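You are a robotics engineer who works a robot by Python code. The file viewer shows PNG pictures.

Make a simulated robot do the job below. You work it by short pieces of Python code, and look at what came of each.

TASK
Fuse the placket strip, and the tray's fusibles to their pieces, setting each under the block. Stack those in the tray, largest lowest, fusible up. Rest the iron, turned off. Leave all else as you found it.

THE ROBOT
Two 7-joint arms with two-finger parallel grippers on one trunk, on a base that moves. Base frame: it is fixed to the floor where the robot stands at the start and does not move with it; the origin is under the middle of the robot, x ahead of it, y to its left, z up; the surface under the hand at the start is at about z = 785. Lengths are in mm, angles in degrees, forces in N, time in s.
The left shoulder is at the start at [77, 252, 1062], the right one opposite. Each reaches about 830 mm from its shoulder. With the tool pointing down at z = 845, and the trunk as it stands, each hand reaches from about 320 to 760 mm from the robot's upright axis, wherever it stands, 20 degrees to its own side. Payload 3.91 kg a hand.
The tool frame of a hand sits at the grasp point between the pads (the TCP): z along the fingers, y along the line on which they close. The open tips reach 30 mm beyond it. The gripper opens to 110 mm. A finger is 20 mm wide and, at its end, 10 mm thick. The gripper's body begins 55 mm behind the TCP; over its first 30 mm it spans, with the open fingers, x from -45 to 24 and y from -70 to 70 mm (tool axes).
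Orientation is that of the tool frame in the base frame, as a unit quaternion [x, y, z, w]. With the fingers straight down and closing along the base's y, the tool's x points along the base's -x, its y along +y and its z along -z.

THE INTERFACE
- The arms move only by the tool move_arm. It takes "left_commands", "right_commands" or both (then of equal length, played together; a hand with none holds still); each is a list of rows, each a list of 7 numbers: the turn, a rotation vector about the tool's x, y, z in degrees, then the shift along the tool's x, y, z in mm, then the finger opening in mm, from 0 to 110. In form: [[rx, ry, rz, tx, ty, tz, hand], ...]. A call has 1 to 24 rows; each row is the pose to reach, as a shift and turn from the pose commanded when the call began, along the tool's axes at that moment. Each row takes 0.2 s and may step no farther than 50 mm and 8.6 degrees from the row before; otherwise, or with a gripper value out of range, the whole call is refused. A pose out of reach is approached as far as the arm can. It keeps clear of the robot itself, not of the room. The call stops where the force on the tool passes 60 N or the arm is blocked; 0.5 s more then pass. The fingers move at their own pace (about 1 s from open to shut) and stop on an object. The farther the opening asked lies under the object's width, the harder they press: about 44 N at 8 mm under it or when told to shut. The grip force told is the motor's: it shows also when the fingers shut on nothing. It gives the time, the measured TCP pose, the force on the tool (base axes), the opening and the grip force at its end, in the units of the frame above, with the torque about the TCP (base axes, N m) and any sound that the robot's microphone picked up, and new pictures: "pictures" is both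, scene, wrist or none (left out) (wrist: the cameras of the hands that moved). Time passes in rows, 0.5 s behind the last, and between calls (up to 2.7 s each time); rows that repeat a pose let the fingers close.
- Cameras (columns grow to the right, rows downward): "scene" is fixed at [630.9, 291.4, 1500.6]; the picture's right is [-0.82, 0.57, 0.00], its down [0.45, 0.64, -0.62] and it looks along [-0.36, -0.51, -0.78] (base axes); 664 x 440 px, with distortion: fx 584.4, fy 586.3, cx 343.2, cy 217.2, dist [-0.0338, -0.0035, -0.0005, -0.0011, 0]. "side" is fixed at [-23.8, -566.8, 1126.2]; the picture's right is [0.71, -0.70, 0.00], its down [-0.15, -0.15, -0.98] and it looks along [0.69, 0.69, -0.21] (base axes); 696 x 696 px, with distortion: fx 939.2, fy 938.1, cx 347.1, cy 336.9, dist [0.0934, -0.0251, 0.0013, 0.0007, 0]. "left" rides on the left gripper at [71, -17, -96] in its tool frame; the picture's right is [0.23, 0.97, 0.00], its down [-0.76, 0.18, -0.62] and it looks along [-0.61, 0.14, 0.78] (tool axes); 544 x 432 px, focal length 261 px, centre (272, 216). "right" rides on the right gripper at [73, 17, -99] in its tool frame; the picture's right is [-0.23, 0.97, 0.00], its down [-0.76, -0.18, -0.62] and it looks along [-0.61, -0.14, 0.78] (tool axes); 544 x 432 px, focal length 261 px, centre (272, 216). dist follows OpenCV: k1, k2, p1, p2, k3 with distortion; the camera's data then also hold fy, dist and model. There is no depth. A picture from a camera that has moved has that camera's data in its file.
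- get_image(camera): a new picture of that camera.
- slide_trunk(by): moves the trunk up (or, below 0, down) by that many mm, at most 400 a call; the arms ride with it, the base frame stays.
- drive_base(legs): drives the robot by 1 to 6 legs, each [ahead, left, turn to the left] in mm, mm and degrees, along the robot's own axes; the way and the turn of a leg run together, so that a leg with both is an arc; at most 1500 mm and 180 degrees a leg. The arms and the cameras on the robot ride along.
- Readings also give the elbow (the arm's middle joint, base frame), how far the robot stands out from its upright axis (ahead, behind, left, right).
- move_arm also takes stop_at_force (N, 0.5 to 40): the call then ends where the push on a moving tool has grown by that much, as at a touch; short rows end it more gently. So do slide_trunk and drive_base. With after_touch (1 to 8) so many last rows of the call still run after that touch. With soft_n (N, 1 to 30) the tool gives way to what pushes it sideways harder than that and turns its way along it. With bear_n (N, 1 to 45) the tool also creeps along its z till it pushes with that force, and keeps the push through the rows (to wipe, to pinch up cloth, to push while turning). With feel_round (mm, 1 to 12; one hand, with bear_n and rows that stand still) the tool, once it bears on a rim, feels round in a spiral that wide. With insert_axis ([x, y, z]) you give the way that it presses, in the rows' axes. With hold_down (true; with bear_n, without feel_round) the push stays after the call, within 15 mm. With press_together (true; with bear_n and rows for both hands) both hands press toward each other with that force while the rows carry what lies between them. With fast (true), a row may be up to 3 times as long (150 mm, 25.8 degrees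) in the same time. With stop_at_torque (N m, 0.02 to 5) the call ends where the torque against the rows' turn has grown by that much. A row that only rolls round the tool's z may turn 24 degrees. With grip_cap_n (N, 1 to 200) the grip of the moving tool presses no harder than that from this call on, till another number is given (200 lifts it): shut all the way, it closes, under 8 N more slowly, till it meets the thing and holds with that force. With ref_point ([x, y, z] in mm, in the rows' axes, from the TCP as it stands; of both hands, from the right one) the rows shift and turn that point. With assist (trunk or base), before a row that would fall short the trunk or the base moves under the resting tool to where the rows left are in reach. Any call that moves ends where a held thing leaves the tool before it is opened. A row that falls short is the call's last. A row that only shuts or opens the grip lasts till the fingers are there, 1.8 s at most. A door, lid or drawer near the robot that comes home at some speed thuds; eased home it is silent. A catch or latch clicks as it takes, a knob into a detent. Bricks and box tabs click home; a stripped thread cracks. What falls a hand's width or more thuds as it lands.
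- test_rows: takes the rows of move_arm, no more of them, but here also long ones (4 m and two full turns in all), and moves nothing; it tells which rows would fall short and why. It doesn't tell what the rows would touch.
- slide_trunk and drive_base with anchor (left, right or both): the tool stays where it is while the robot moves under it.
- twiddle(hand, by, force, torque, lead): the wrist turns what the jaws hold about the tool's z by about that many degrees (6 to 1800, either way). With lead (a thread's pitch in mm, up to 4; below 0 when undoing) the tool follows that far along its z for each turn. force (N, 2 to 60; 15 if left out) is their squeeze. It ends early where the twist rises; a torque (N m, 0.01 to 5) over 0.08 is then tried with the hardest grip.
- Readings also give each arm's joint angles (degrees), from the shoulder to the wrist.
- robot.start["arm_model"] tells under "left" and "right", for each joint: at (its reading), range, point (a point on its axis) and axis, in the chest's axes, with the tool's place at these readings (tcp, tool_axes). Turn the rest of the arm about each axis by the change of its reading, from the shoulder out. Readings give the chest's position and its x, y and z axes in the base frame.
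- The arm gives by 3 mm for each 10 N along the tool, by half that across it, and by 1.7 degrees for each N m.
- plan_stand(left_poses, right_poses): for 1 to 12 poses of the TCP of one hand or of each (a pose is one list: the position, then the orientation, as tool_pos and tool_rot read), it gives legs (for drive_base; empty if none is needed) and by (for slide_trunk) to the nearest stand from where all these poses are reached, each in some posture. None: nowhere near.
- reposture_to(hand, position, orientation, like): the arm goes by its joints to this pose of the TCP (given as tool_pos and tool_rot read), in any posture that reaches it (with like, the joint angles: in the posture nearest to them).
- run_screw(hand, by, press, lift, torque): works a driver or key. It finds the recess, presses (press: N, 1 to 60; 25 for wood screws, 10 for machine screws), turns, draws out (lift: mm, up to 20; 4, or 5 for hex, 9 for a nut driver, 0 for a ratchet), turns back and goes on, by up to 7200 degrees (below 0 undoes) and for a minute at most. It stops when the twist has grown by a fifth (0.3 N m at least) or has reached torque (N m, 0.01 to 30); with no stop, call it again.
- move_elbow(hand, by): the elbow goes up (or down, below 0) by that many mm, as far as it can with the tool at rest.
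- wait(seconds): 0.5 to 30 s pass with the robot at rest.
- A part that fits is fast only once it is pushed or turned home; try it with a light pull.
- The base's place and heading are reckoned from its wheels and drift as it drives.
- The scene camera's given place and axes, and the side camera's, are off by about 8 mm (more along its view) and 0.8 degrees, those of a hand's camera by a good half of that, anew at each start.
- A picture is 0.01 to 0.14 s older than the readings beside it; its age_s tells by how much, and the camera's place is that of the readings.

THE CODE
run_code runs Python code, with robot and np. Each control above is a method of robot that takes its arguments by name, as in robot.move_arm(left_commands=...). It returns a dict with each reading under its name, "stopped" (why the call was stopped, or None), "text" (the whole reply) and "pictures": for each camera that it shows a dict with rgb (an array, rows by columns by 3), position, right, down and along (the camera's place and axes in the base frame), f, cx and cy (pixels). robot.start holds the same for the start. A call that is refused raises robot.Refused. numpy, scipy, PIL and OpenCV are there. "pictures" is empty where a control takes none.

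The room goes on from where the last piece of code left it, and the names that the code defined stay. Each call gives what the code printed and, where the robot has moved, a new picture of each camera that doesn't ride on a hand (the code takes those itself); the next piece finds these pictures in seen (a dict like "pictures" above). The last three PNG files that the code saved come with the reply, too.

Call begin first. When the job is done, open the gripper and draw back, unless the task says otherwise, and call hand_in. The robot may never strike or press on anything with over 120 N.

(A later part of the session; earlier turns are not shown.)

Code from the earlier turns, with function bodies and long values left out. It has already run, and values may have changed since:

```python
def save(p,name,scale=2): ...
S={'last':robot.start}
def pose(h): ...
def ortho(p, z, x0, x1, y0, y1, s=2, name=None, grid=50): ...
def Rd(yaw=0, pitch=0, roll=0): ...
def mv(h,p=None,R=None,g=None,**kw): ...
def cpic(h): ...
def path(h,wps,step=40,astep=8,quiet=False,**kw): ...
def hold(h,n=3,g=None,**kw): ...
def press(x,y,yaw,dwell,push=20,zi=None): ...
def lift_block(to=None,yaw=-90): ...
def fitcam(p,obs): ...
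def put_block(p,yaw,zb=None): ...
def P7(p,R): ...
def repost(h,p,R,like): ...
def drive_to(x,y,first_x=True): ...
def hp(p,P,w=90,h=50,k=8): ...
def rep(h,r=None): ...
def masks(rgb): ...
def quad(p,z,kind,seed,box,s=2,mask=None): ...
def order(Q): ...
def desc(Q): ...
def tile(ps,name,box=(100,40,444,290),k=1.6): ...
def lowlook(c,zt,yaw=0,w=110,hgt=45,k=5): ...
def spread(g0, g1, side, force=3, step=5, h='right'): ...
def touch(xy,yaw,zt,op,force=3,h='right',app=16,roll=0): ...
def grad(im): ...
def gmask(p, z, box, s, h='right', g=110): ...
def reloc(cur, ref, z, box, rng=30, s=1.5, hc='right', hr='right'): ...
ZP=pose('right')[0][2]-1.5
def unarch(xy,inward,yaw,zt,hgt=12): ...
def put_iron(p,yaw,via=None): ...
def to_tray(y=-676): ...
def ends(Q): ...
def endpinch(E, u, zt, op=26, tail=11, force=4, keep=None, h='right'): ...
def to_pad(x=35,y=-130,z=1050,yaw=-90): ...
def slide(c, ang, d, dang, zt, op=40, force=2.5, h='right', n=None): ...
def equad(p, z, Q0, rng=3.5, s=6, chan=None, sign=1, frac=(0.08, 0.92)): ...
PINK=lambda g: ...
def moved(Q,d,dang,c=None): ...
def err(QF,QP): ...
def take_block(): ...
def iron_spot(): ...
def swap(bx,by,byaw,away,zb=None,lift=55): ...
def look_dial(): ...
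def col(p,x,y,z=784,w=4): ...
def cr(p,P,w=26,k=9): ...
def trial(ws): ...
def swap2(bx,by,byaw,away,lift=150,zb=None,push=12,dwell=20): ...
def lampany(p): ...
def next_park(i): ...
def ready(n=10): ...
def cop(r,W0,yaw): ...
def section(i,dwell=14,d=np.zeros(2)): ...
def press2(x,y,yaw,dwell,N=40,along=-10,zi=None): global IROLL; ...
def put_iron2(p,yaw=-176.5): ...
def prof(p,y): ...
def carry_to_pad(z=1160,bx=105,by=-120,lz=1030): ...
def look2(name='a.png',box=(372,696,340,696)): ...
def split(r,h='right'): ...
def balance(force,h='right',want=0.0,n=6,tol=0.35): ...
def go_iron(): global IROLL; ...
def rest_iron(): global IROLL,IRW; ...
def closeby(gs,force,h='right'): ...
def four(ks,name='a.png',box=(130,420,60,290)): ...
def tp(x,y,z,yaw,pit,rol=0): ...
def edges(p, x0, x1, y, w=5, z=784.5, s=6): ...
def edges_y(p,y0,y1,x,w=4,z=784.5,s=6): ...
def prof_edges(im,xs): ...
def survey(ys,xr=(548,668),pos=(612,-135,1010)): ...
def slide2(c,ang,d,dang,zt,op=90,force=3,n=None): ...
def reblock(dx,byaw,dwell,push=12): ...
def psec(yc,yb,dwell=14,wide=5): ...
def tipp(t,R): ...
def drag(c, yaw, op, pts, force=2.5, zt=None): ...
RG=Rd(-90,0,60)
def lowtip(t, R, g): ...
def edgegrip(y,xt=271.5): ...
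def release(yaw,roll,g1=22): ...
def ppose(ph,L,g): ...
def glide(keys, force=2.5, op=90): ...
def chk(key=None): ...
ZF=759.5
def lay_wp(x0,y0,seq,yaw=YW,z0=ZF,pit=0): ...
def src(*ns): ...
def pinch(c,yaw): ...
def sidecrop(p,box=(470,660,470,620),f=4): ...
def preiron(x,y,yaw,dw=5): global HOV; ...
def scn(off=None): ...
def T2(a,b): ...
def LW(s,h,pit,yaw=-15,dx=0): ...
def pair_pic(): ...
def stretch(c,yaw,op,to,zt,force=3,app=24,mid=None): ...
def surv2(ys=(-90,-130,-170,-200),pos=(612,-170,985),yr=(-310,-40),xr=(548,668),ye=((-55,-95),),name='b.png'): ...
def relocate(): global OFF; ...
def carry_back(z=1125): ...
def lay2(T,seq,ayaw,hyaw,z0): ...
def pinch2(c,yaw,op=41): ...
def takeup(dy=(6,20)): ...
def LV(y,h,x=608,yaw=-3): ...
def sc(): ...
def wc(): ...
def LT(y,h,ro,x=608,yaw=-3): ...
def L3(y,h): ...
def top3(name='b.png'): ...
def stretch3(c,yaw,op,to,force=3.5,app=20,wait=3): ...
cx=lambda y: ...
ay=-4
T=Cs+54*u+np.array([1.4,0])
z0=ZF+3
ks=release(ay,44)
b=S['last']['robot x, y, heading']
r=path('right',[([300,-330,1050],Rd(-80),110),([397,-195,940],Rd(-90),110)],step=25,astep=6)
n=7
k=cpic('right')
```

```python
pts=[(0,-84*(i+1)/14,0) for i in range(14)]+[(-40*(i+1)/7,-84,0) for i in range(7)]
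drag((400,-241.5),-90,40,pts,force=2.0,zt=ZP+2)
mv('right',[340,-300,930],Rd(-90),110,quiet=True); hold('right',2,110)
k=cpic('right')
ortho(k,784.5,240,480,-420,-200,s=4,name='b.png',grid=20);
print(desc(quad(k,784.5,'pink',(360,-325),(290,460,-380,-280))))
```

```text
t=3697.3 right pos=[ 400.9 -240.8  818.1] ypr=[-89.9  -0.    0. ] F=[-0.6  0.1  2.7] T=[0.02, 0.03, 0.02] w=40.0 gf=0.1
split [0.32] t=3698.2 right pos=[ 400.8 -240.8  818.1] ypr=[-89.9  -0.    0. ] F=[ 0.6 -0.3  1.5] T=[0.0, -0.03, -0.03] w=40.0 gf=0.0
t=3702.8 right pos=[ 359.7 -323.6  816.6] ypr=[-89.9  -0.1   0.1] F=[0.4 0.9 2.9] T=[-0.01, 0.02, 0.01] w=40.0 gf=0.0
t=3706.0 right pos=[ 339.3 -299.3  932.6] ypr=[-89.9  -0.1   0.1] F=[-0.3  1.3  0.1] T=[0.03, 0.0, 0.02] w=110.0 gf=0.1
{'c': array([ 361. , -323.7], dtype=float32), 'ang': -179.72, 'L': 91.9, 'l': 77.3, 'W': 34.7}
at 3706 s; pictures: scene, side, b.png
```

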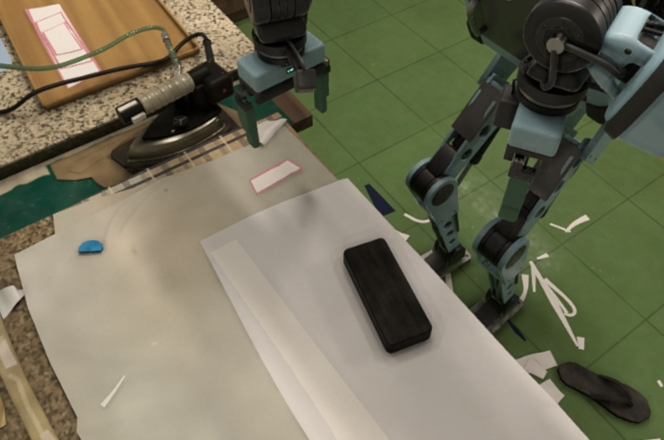

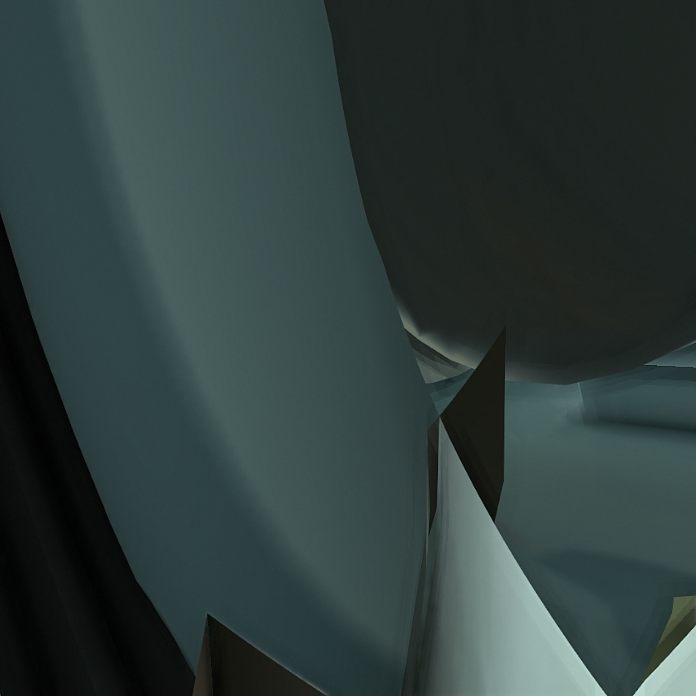

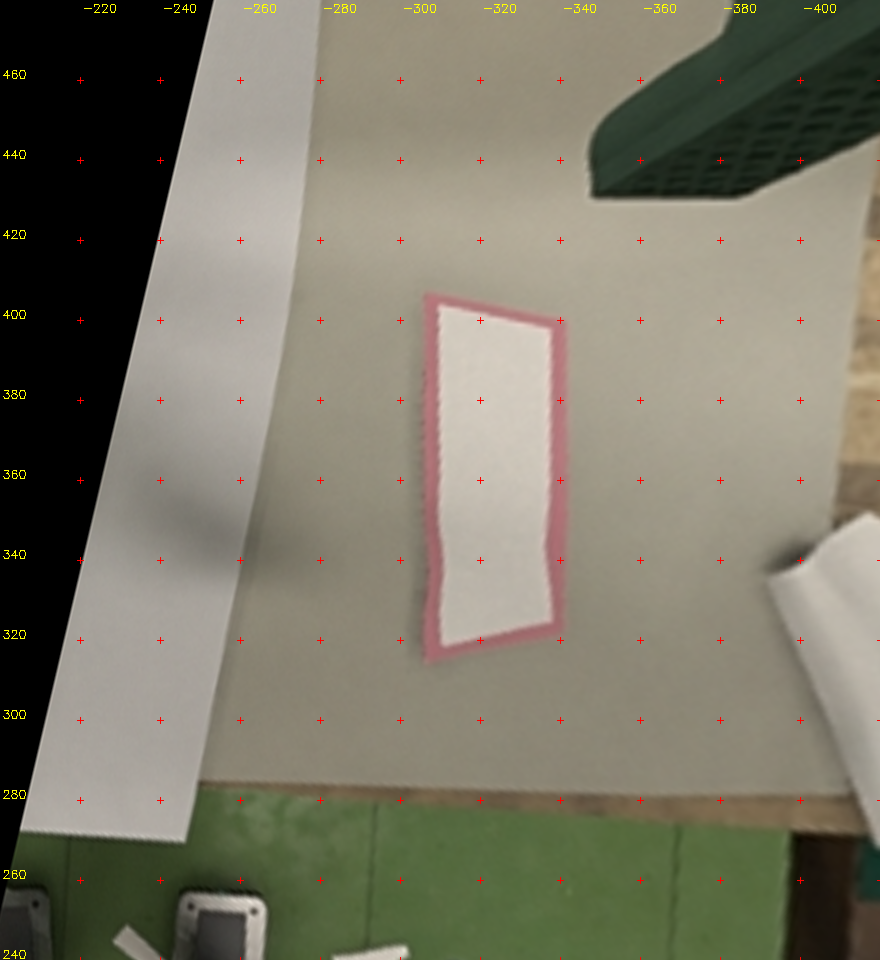

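```python
drag((377,-324),-90,20,[(-63*(i+1)/10,0,0) for i in range(10)],force=2.0)
mv('right',[300,-300,930],Rd(-90),40,quiet=True)
drive_to(-218,-255)
y=-324
mv('right',[270,y,930],Rd(-90,0,10),40); hold('right',2,40)
k=cpic('right'); ortho(k,784.5,200,420,-430,-230,s=4,name='b.png',grid=20);
```

```text
t=3711.2 right pos=[ 377.7 -323.6  817.6] ypr=[-90.2  -0.2  -0.2] F=[-0.5 -1.8  1.8] T=[-0.01, -0.01, -0.02] w=20.0 gf=0.0
split [-0.54, -0.22] t=3713.3 right pos=[ 377.6 -323.6  817.6] ypr=[-90.2  -0.2  -0.2] F=[ 0.1 -0.9  4. ] T=[0.02, 0.01, 0.0] w=20.0 gf=0.0
t=3715.8 right pos=[ 313.7 -323.9  817. ] ypr=[-90.2  -0.2  -0.2] F=[0.3 0.6 1.3] T=[0.0, -0.04, 0.0] w=20.0 gf=0.2
base [-213.3, -254.9, -0.8] None
t=3720.9 right pos=[ 271.3 -323.7  931.9] ypr=[-90.1  -0.2   9.7] F=[-1.1  0.1 -0.1] T=[0.02, 0.0, 0.0] w=39.9 gf=0.0
t=3721.4 right pos=[ 271.1 -323.6  931.9] ypr=[-90.1  -0.2   9.7] F=[-0.2 -1.  -0.3] T=[0.03, 0.0, 0.01] w=39.9 gf=0.0
at 3721 s; pictures: scene, side, b.png
```

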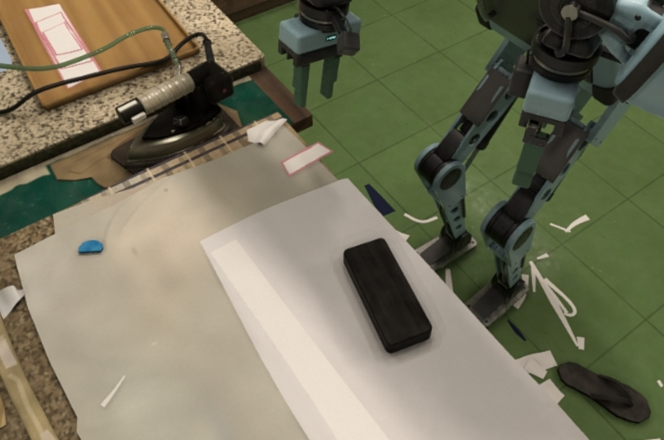

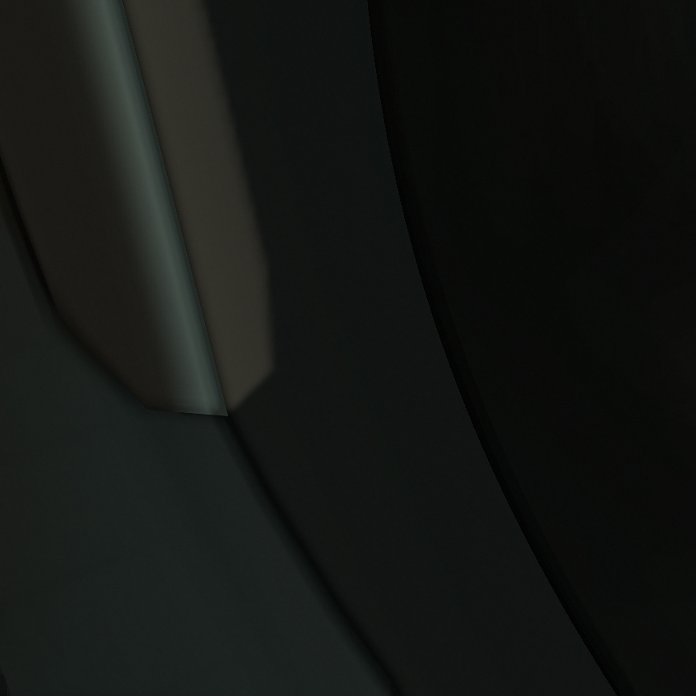

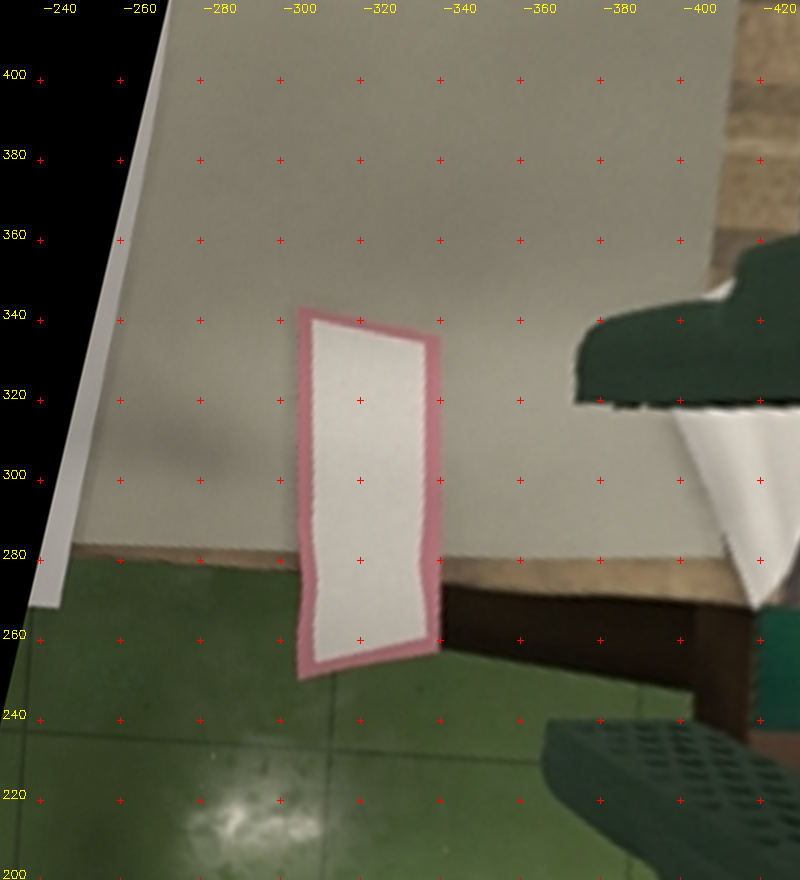

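```python
y=-322.5
r=path('right',[tipp([236,y,860],Rd(-90,0,30))+(40,),lowtip([226,y,775],RG,40),lowtip([234,y,762],RG,40)],step=25)
ks=edgegrip(y,xt=269)
four(ks,box=(150,430,60,290)) if ks else print('blocked')
p,R=pose('right'); t0=p+R.apply([0,0,30]); print(t0)
```

```text
t=3723.5 right pos=[ 219.3 -323.1  791.3] ypr=[-89.9   0.1  60.5] F=[ 0.3 -0.1 -0.1] T=[-0.01, -0.03, 0.01] w=39.9 gf=0.1
t=3729.3 right pos=[ 246.7 -322.5  803.2] ypr=[-90.1  -0.1  60.1] F=[ 0.9 -0.8  2. ] T=[0.03, -0.07, -0.07] w=1.7 gf=43.5
[ 272.7 -322.5  788.2]
at 3729 s; pictures: scene, side, a.png
```

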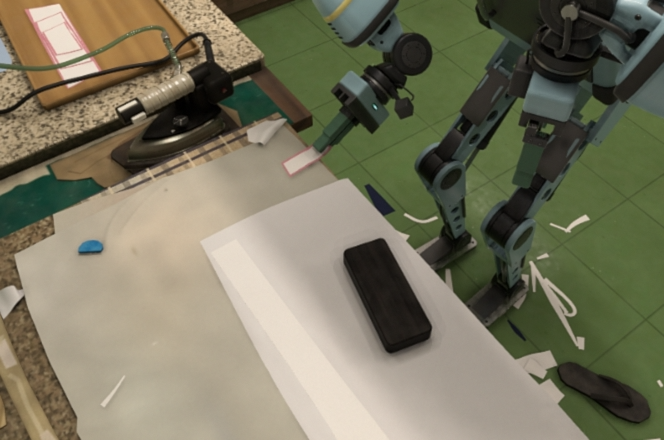

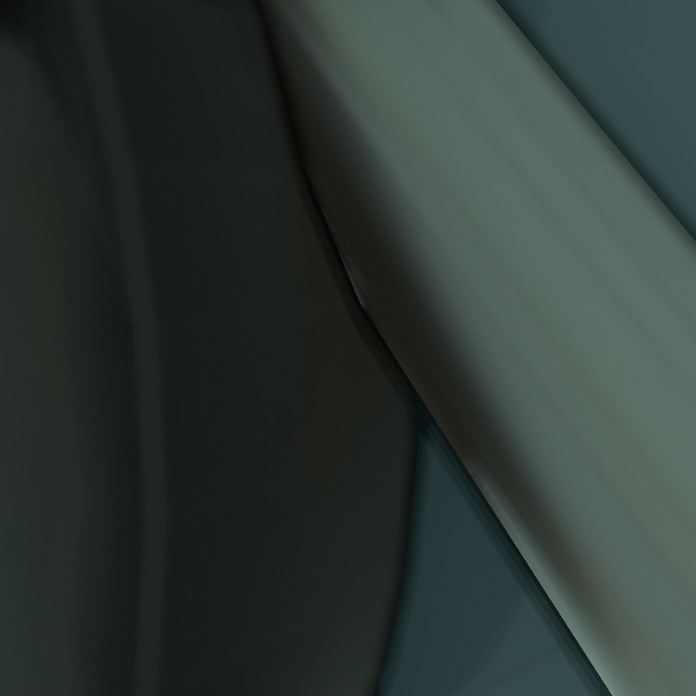

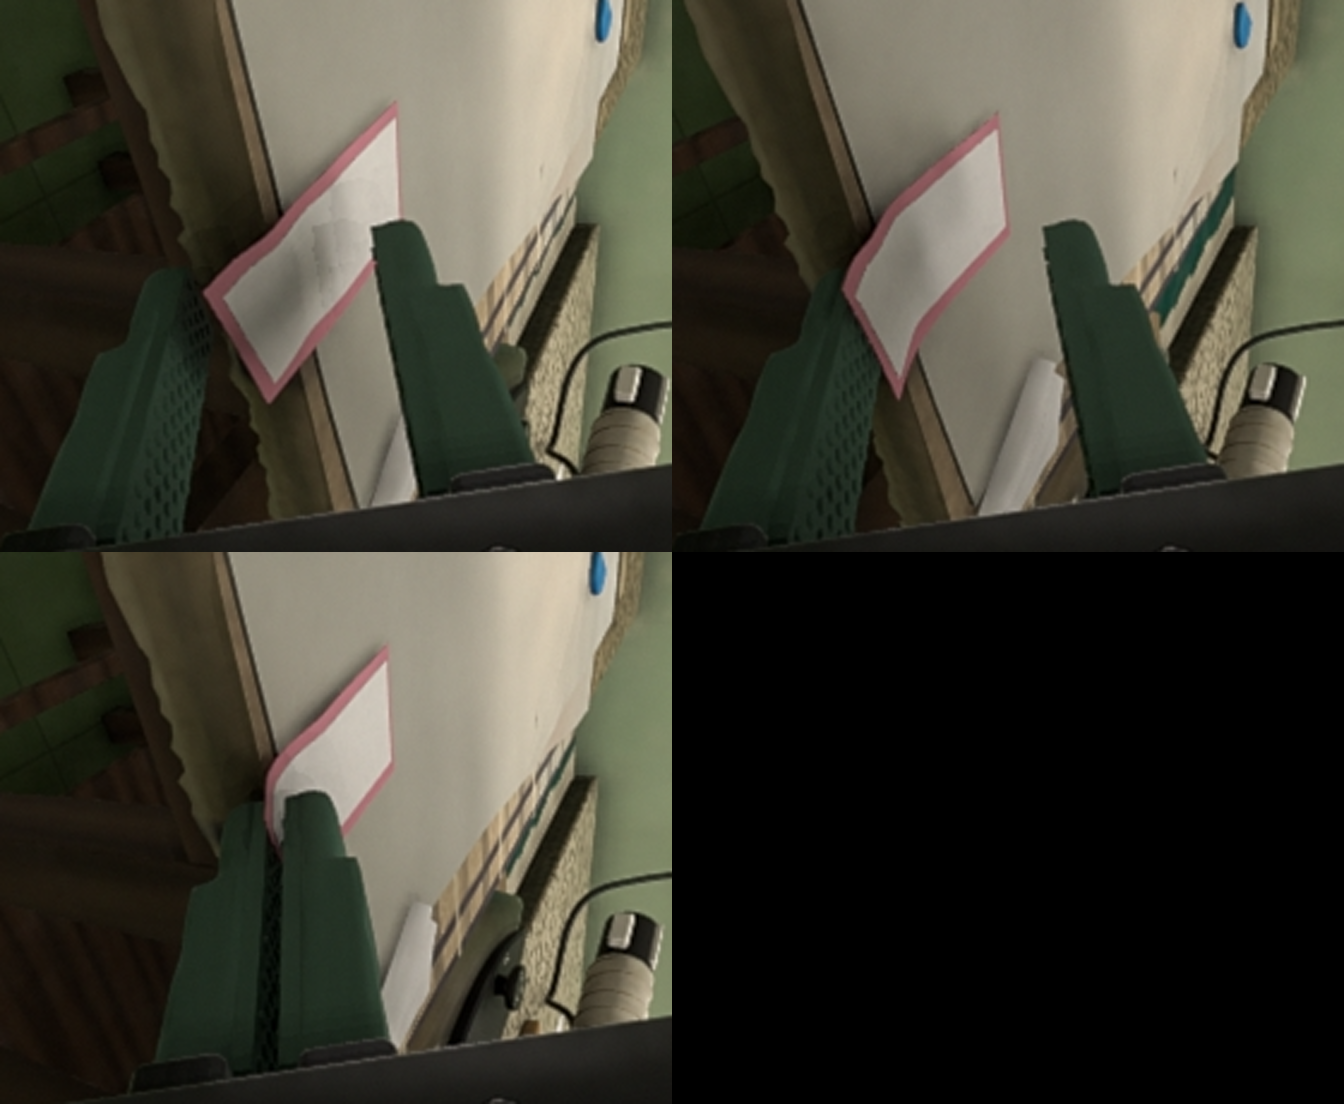

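```python
ortho(ks[-1],785,240,380,-380,-270,s=5,name='b.png',grid=20)
seq=[([0,0,6],59),([3,0,25],52),([10,0,70],38),([25,0,130],22),([45,0,190],8),([60,0,240],0)]
r=path('right',[tipp(t0+np.array(d),Rd(-90,0,ro))+(0,) for d,ro in seq[:3]],step=10,astep=3); k1=cpic('right')
r=path('right',[tipp(t0+np.array(d),Rd(-90,0,ro))+(0,) for d,ro in seq[3:]],step=14,astep=3); k2=cpic('right')
four([k1,k2],box=(150,430,60,290))
```

```text
t=3731.7 right pos=[ 263.4 -322.4  881.2] ypr=[-89.9  -0.2  37.9] F=[ 0.2  0.3 -0.6] T=[0.03, -0.04, -0.01] w=1.6 gf=44.3
t=3735.4 right pos=[ 331.9 -320.8 1058.7] ypr=[-89.8  -0.2   0.2] F=[-0.5 -0.2 -0.2] T=[-0.01, -0.05, -0.03] w=1.6 gf=44.4
at 3736 s; pictures: scene, side, b.png, a.png
```

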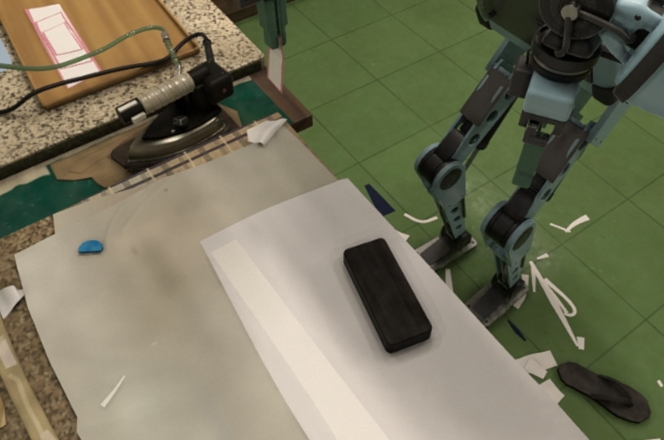

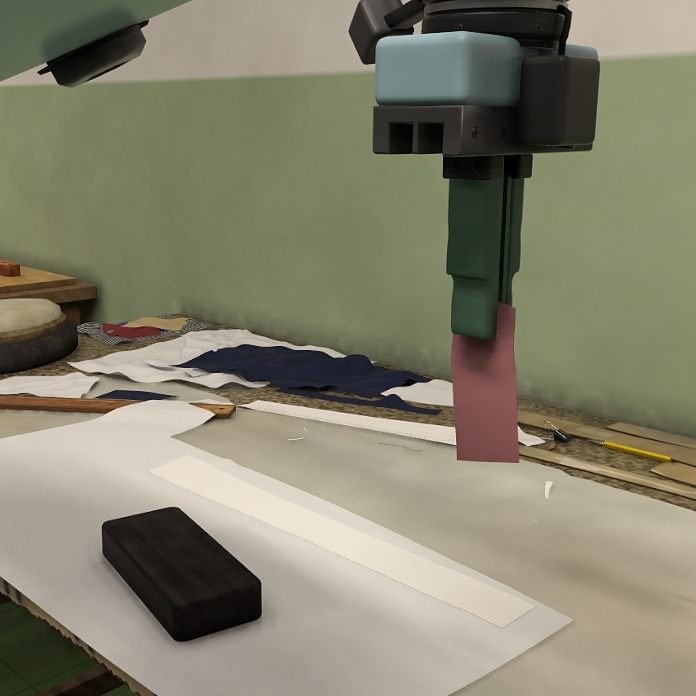

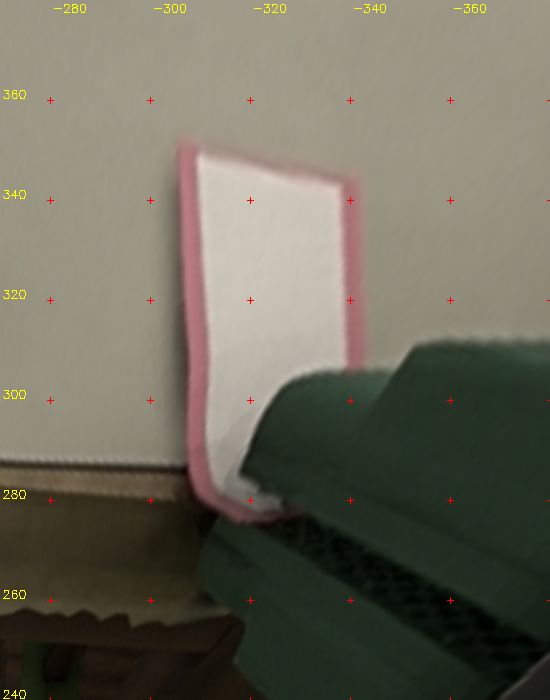

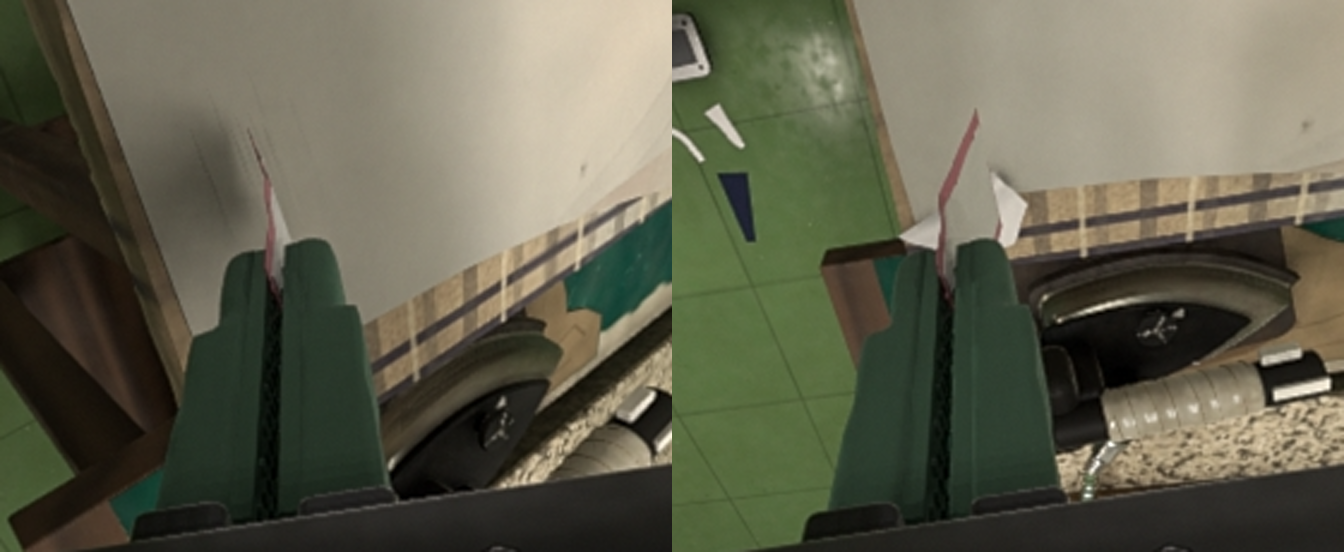

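```python
carry_back(z=1125)
mv('right',[470,-1040,960],Rd(-4),0,step=14)
k=cpic('right'); save(k,'a.png',1.6)
ortho(k,ZF+4,420,570,-1100,-770,s=3.5,name='b.png',grid=20);
```

```text
t=3740.5 right pos=[ 121.8 -525.9 1125.2] ypr=[-60.2   0.2  -0.4] F=[0.3 0.  0. ] T=[0.03, -0.03, -0.04] w=1.6 gf=43.6
base [-84.2, -254.2, -1.0] None
base [-76.6, -761.0, -1.0] None
t=3756.2 right pos=[ 447.9 -930.4 1100.7] ypr=[-1.9  0.2  0.1] F=[ 0.6  0.1 -0.3] T=[0.01, -0.01, -0.02] w=1.6 gf=43.9
t=3760.3 right pos=[  470.1 -1041.    960.5] ypr=[-4.2 -0.1 -0.2] F=[ 0.  -0.7  0.2] T=[-0.02, 0.02, 0.0] w=1.6 gf=43.7
at 3760 s; pictures: scene, side, a.png, b.png
```

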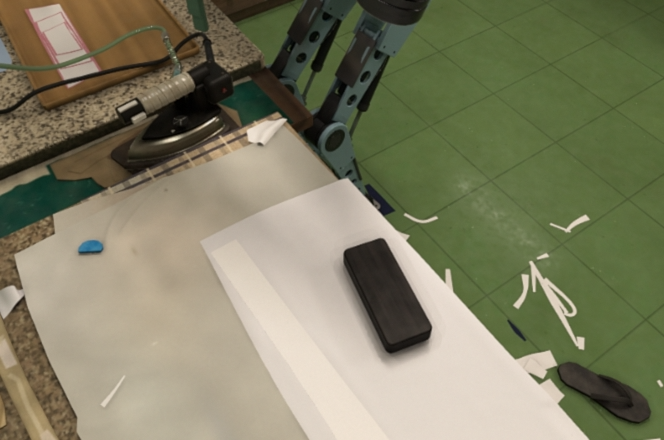

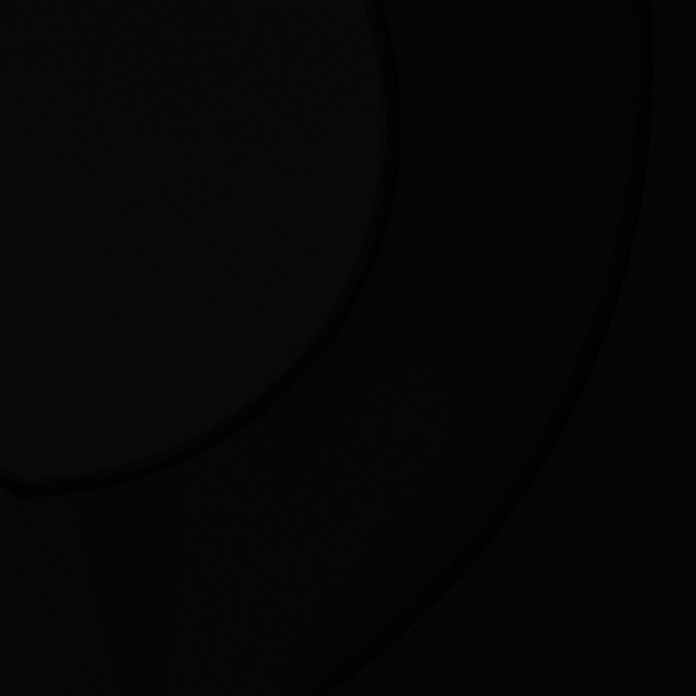

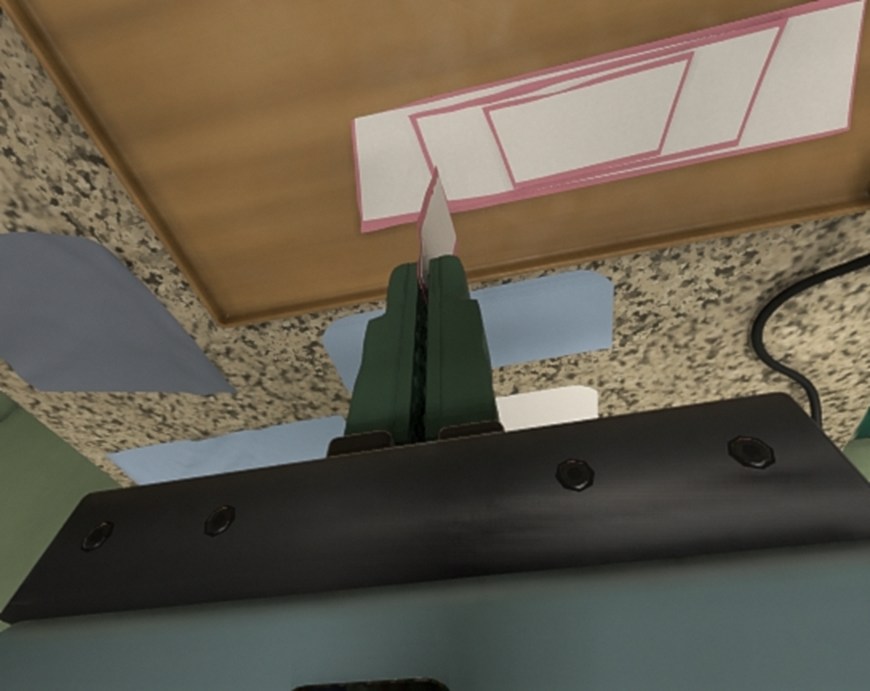

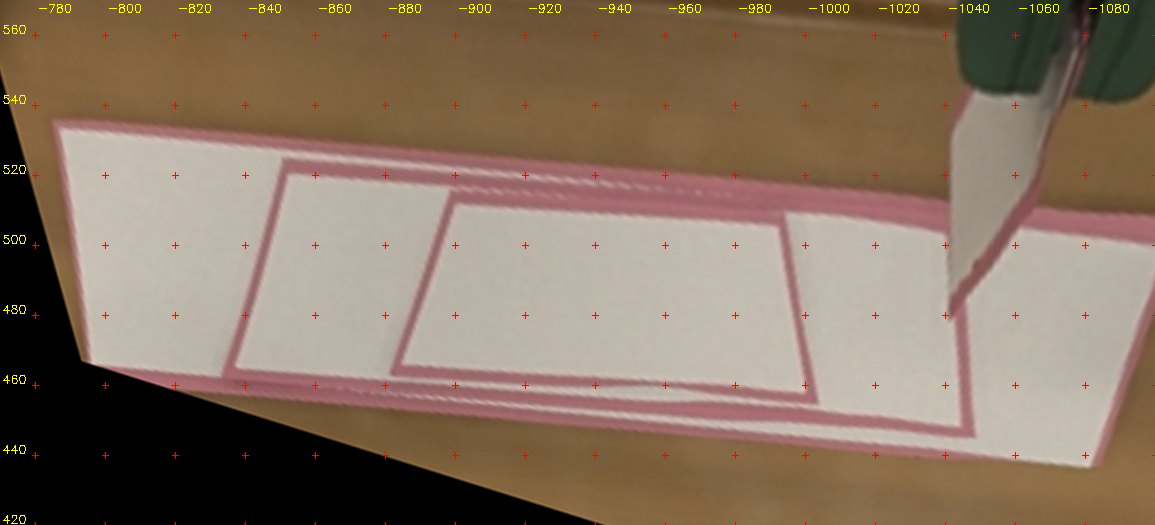

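```python
Cs=np.array([485.5,-944.5]); ay=-4; u=Rd(ay).apply([0,1,0])[:2]
T=Cs+42.3*u
z0=ZF+5
r=path('right',lay2(T,[(60,150,15),(45,100,35),(42,75,42)],ay,ay,z0),step=12,astep=3)
k1=cpic('right')
r=path('right',lay2(T,[(42,60,42)],ay,ay,z0),step=6,astep=3)
k2=cpic('right')
four([k1,k2],box=(150,430,40,270))
ortho(k2,z0,430,560,-1020,-820,s=4,name='b.png',grid=20);
```

```text
t=3764.2 right pos=[ 484.7 -963.2  861.3] ypr=[-3.8 -0.1 42.1] F=[ 0.   0.3 -0.3] T=[-0.01, 0.01, -0.01] w=1.6 gf=44.0
t=3765.3 right pos=[ 483.6 -963.2  848.4] ypr=[-3.8 -0.1 42.2] F=[ 0.1 -0.1  0.7] T=[0.0, 0.0, -0.03] w=1.6 gf=44.2
at 3765 s; pictures: scene, side, a.png, b.png
```

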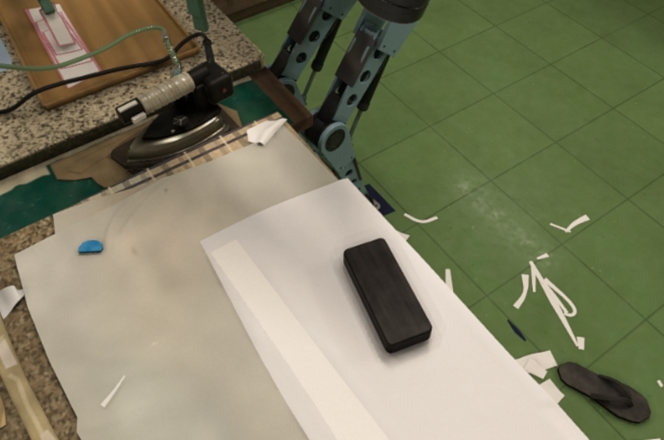

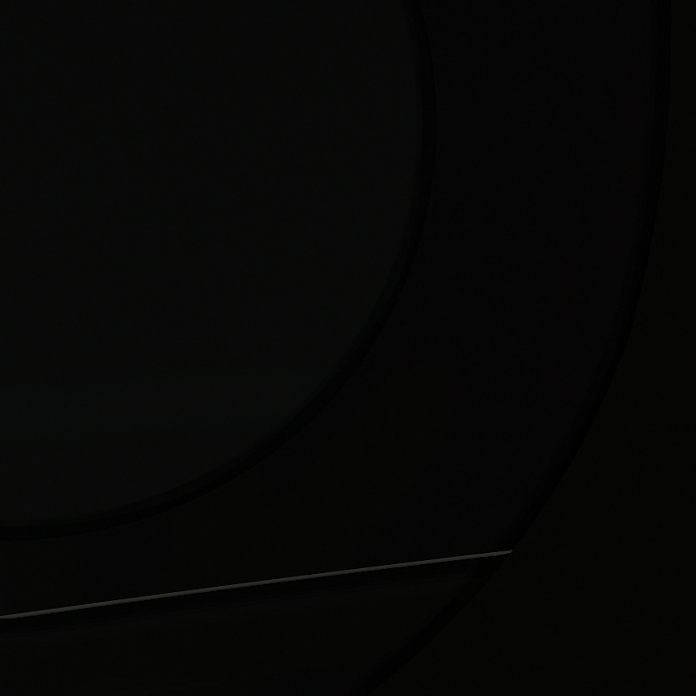

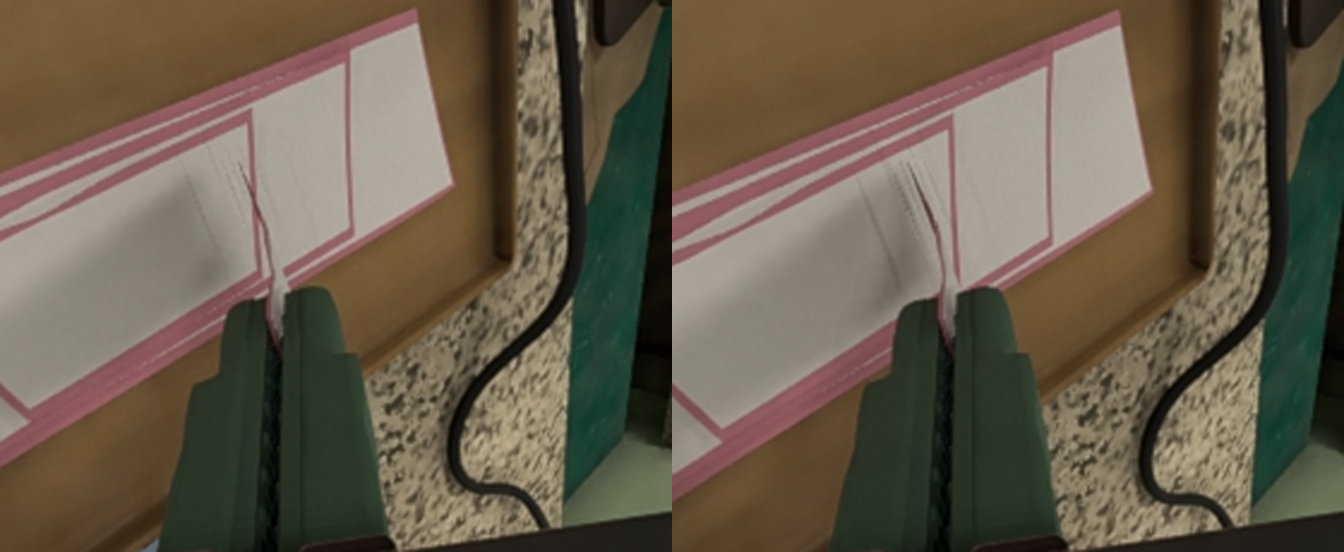

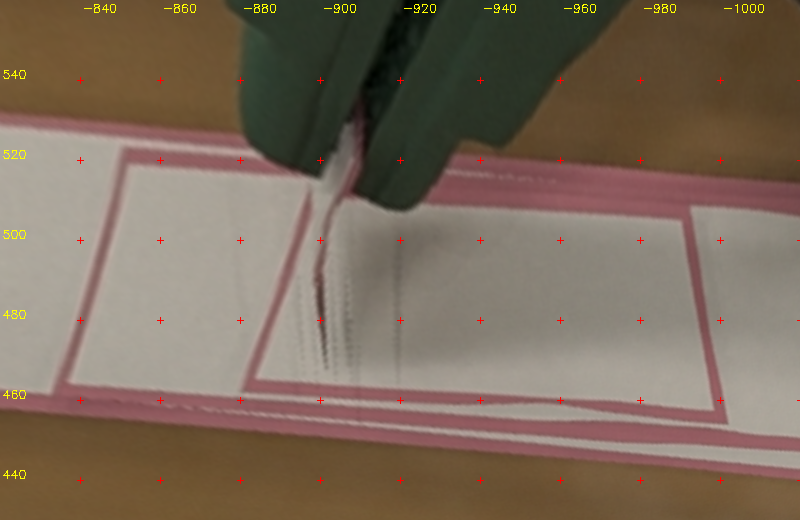

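```python
r=path('right',lay2(T,[(41,54,42),(45,47,43),(51,39,44)],ay,ay,z0),step=3,astep=3)
k1=cpic('right')
r=path('right',lay2(T,[(57,28,44),(60,22,44)],ay,ay,z0),step=3,astep=3)
k2=cpic('right')
four([k1,k2],box=(150,430,40,270))
ortho(k2,z0,430,560,-1020,-820,s=4,name='b.png',grid=20);
```

```text
t=3767.7 right pos=[ 484.5 -975.5  824.4] ypr=[-4.4 -0.2 43.7] F=[-0.2 -0.4  0.9] T=[-0.02, 0.0, -0.02] w=1.6 gf=44.6
t=3769.5 right pos=[ 481.  -981.5  808.4] ypr=[-3.6  0.1 43.9] F=[-0.7  0.6  0.2] T=[-0.02, 0.07, -0.03] w=1.6 gf=44.4
at 3770 s; pictures: scene, side, a.png, b.png
```

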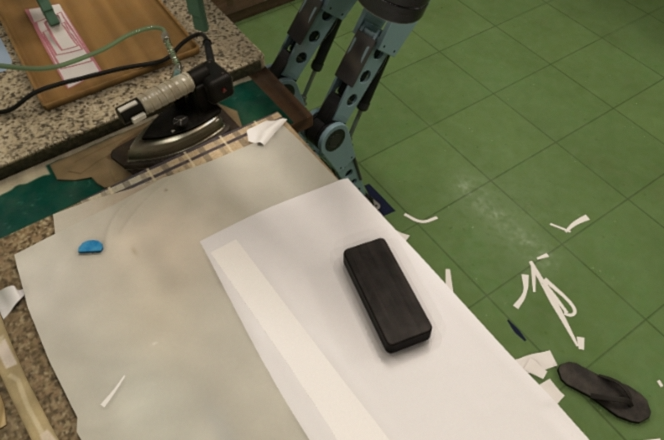

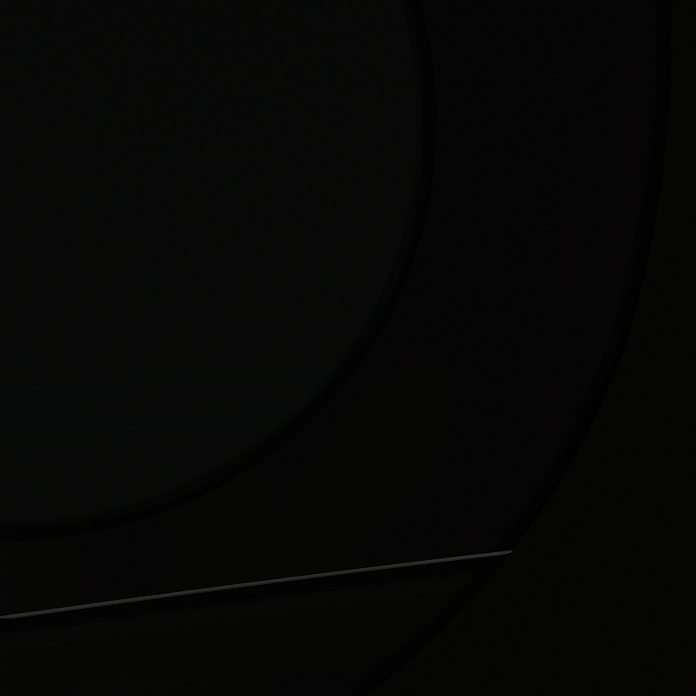

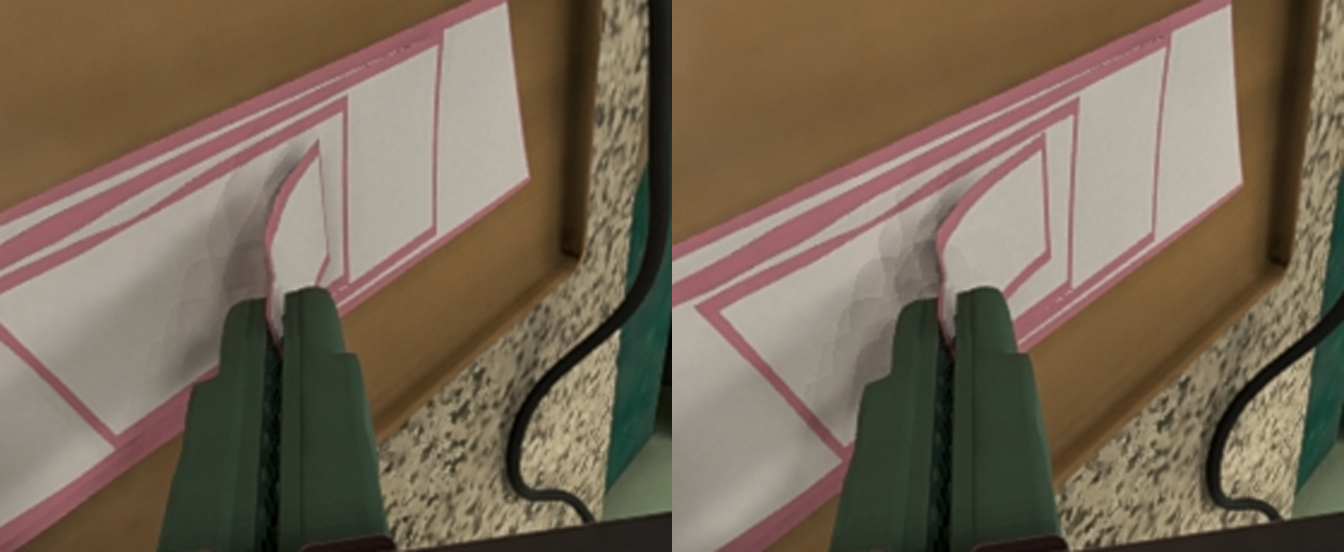

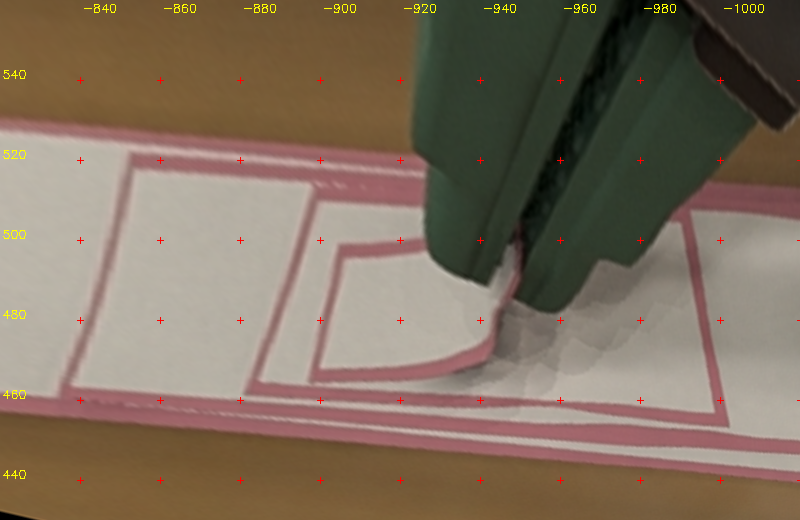

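```python
r=path('right',lay2(T,[(57,28,44),(51,39,44),(45,47,43),(42,56,42),(42,70,42)],ay,ay,z0),step=4,astep=3)
hy=-8
r=path('right',lay2(T+np.array([0.5,0]),[(41,70,42),(41,60,42),(41,54,42),(45,47,43),(51,39,44)],ay,hy,z0),step=3,astep=2)
k1=cpic('right')
r=path('right',lay2(T+np.array([0.5,0]),[(57,28,44),(60,22,44)],ay,hy,z0),step=3,astep=3)
k2=cpic('right')
four([k1,k2],box=(150,430,40,270))
ortho(k2,z0,430,560,-1020,-820,s=4,name='b.png',grid=20);
```

```text
t=3773.1 right pos=[ 485.6 -965.   855.8] ypr=[-4.4  0.2 42.4] F=[ 0.9  0.1 -0.4] T=[-0.02, -0.05, 0.0] w=1.6 gf=43.9
t=3776.4 right pos=[ 483.1 -974.2  826.3] ypr=[-7.6 -0.1 43.7] F=[0.2 1.3 0.3] T=[-0.03, 0.0, 0.02] w=1.6 gf=44.1
t=3778.3 right pos=[ 480.7 -981.8  807.1] ypr=[-8.2  0.1 43.9] F=[-0.5 -0.2  0.3] T=[0.0, -0.03, 0.0] w=1.6 gf=43.9
at 3778 s; pictures: scene, side, a.png, b.png
```

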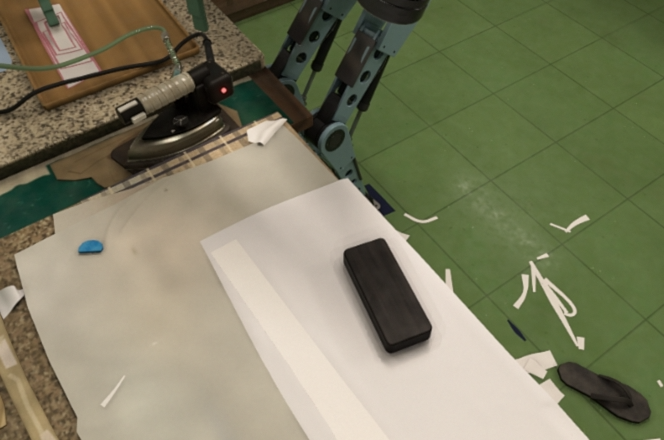

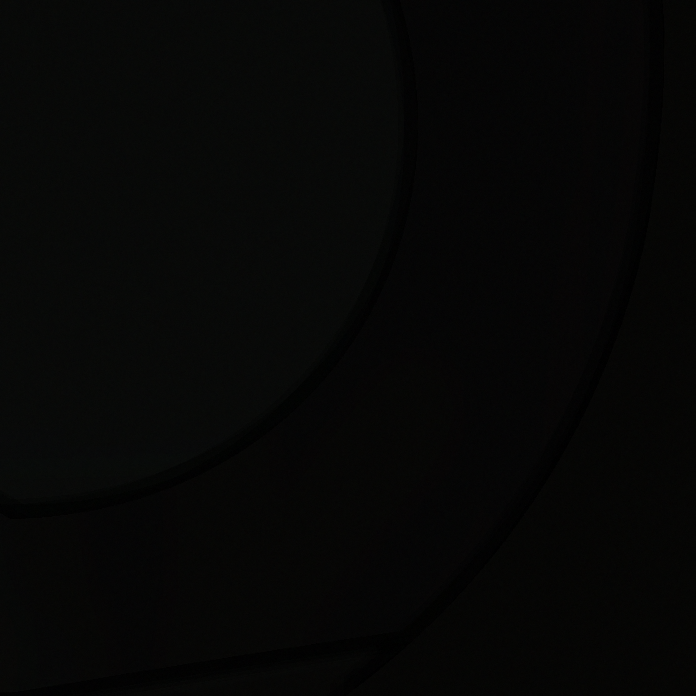

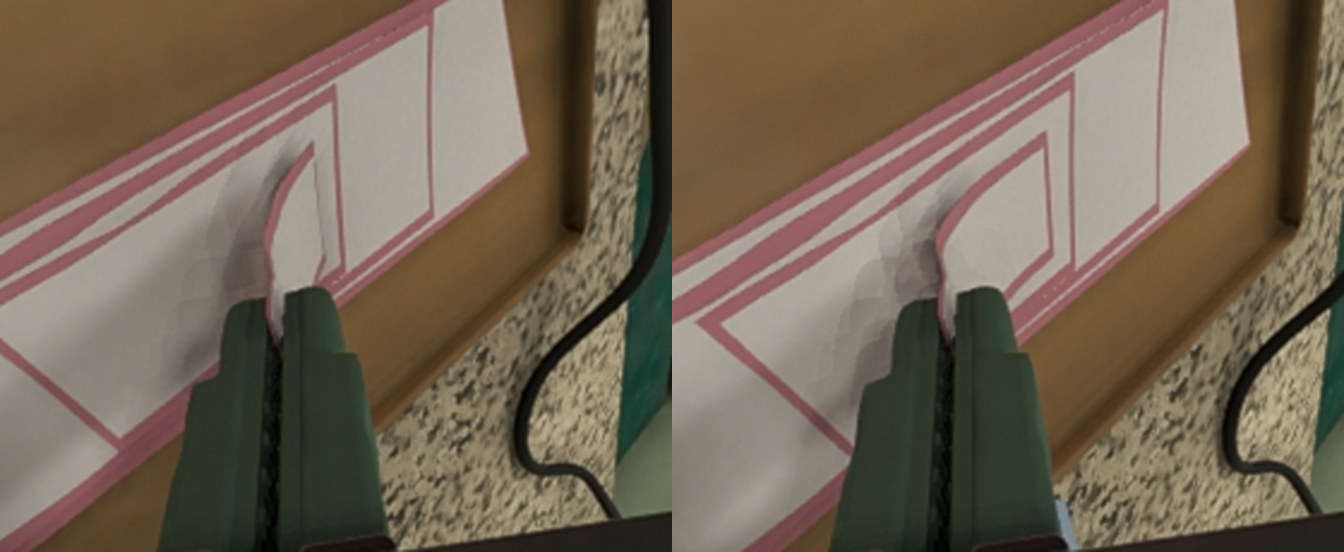

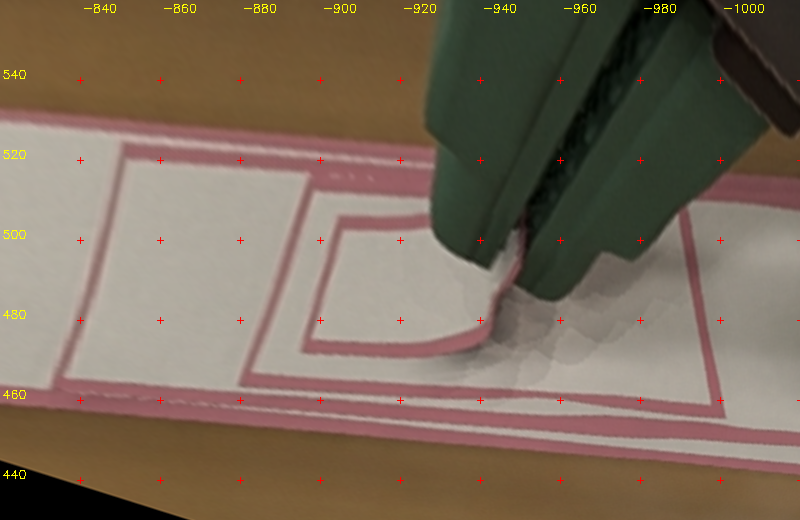

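```python
r=path('right',lay2(T+np.array([0.5,0]),[(63,13,44)],ay,hy,z0),step=3,stop_at_force=4)
ks=release(hy,44)
mv('right',[485,-990,900],Rd(ay,0,15),22,step=14,astep=4)
mv('right',[475,-942,930],Rd(ay),110,step=14,astep=4); hold('right',2,110)
k=cpic('right'); four(ks,box=(150,430,40,270))
ortho(k,ZF+4,410,560,-1115,-775,s=3.5,name='b.png',grid=20);
```

```text
t=3779.5 right pos=[ 481.7 -986.9  798.4] ypr=[-8.2 -0.3 44.3] F=[-0.2  0.   0.4] T=[-0.01, 0.0, -0.02] w=1.6 gf=43.9
t=3784.8 right pos=[ 486.5 -990.3  900.6] ypr=[-3.6  0.3 14.8] F=[ 0.   0.8 -0.5] T=[-0.01, -0.01, 0.0] w=22.4 gf=0.1
t=3786.3 right pos=[ 476.2 -942.3  930.5] ypr=[-4.  -0.   0.1] F=[-0.5  0.   0.7] T=[0.0, -0.02, 0.03] w=110.2 gf=0.0
t=3786.8 right pos=[ 476.1 -942.   930.4] ypr=[-3.9 -0.   0.1] F=[-0.5 -0.7  0.8] T=[-0.04, 0.01, -0.03] w=110.2 gf=0.0
at 3787 s; pictures: scene, side, a.png, b.png
```

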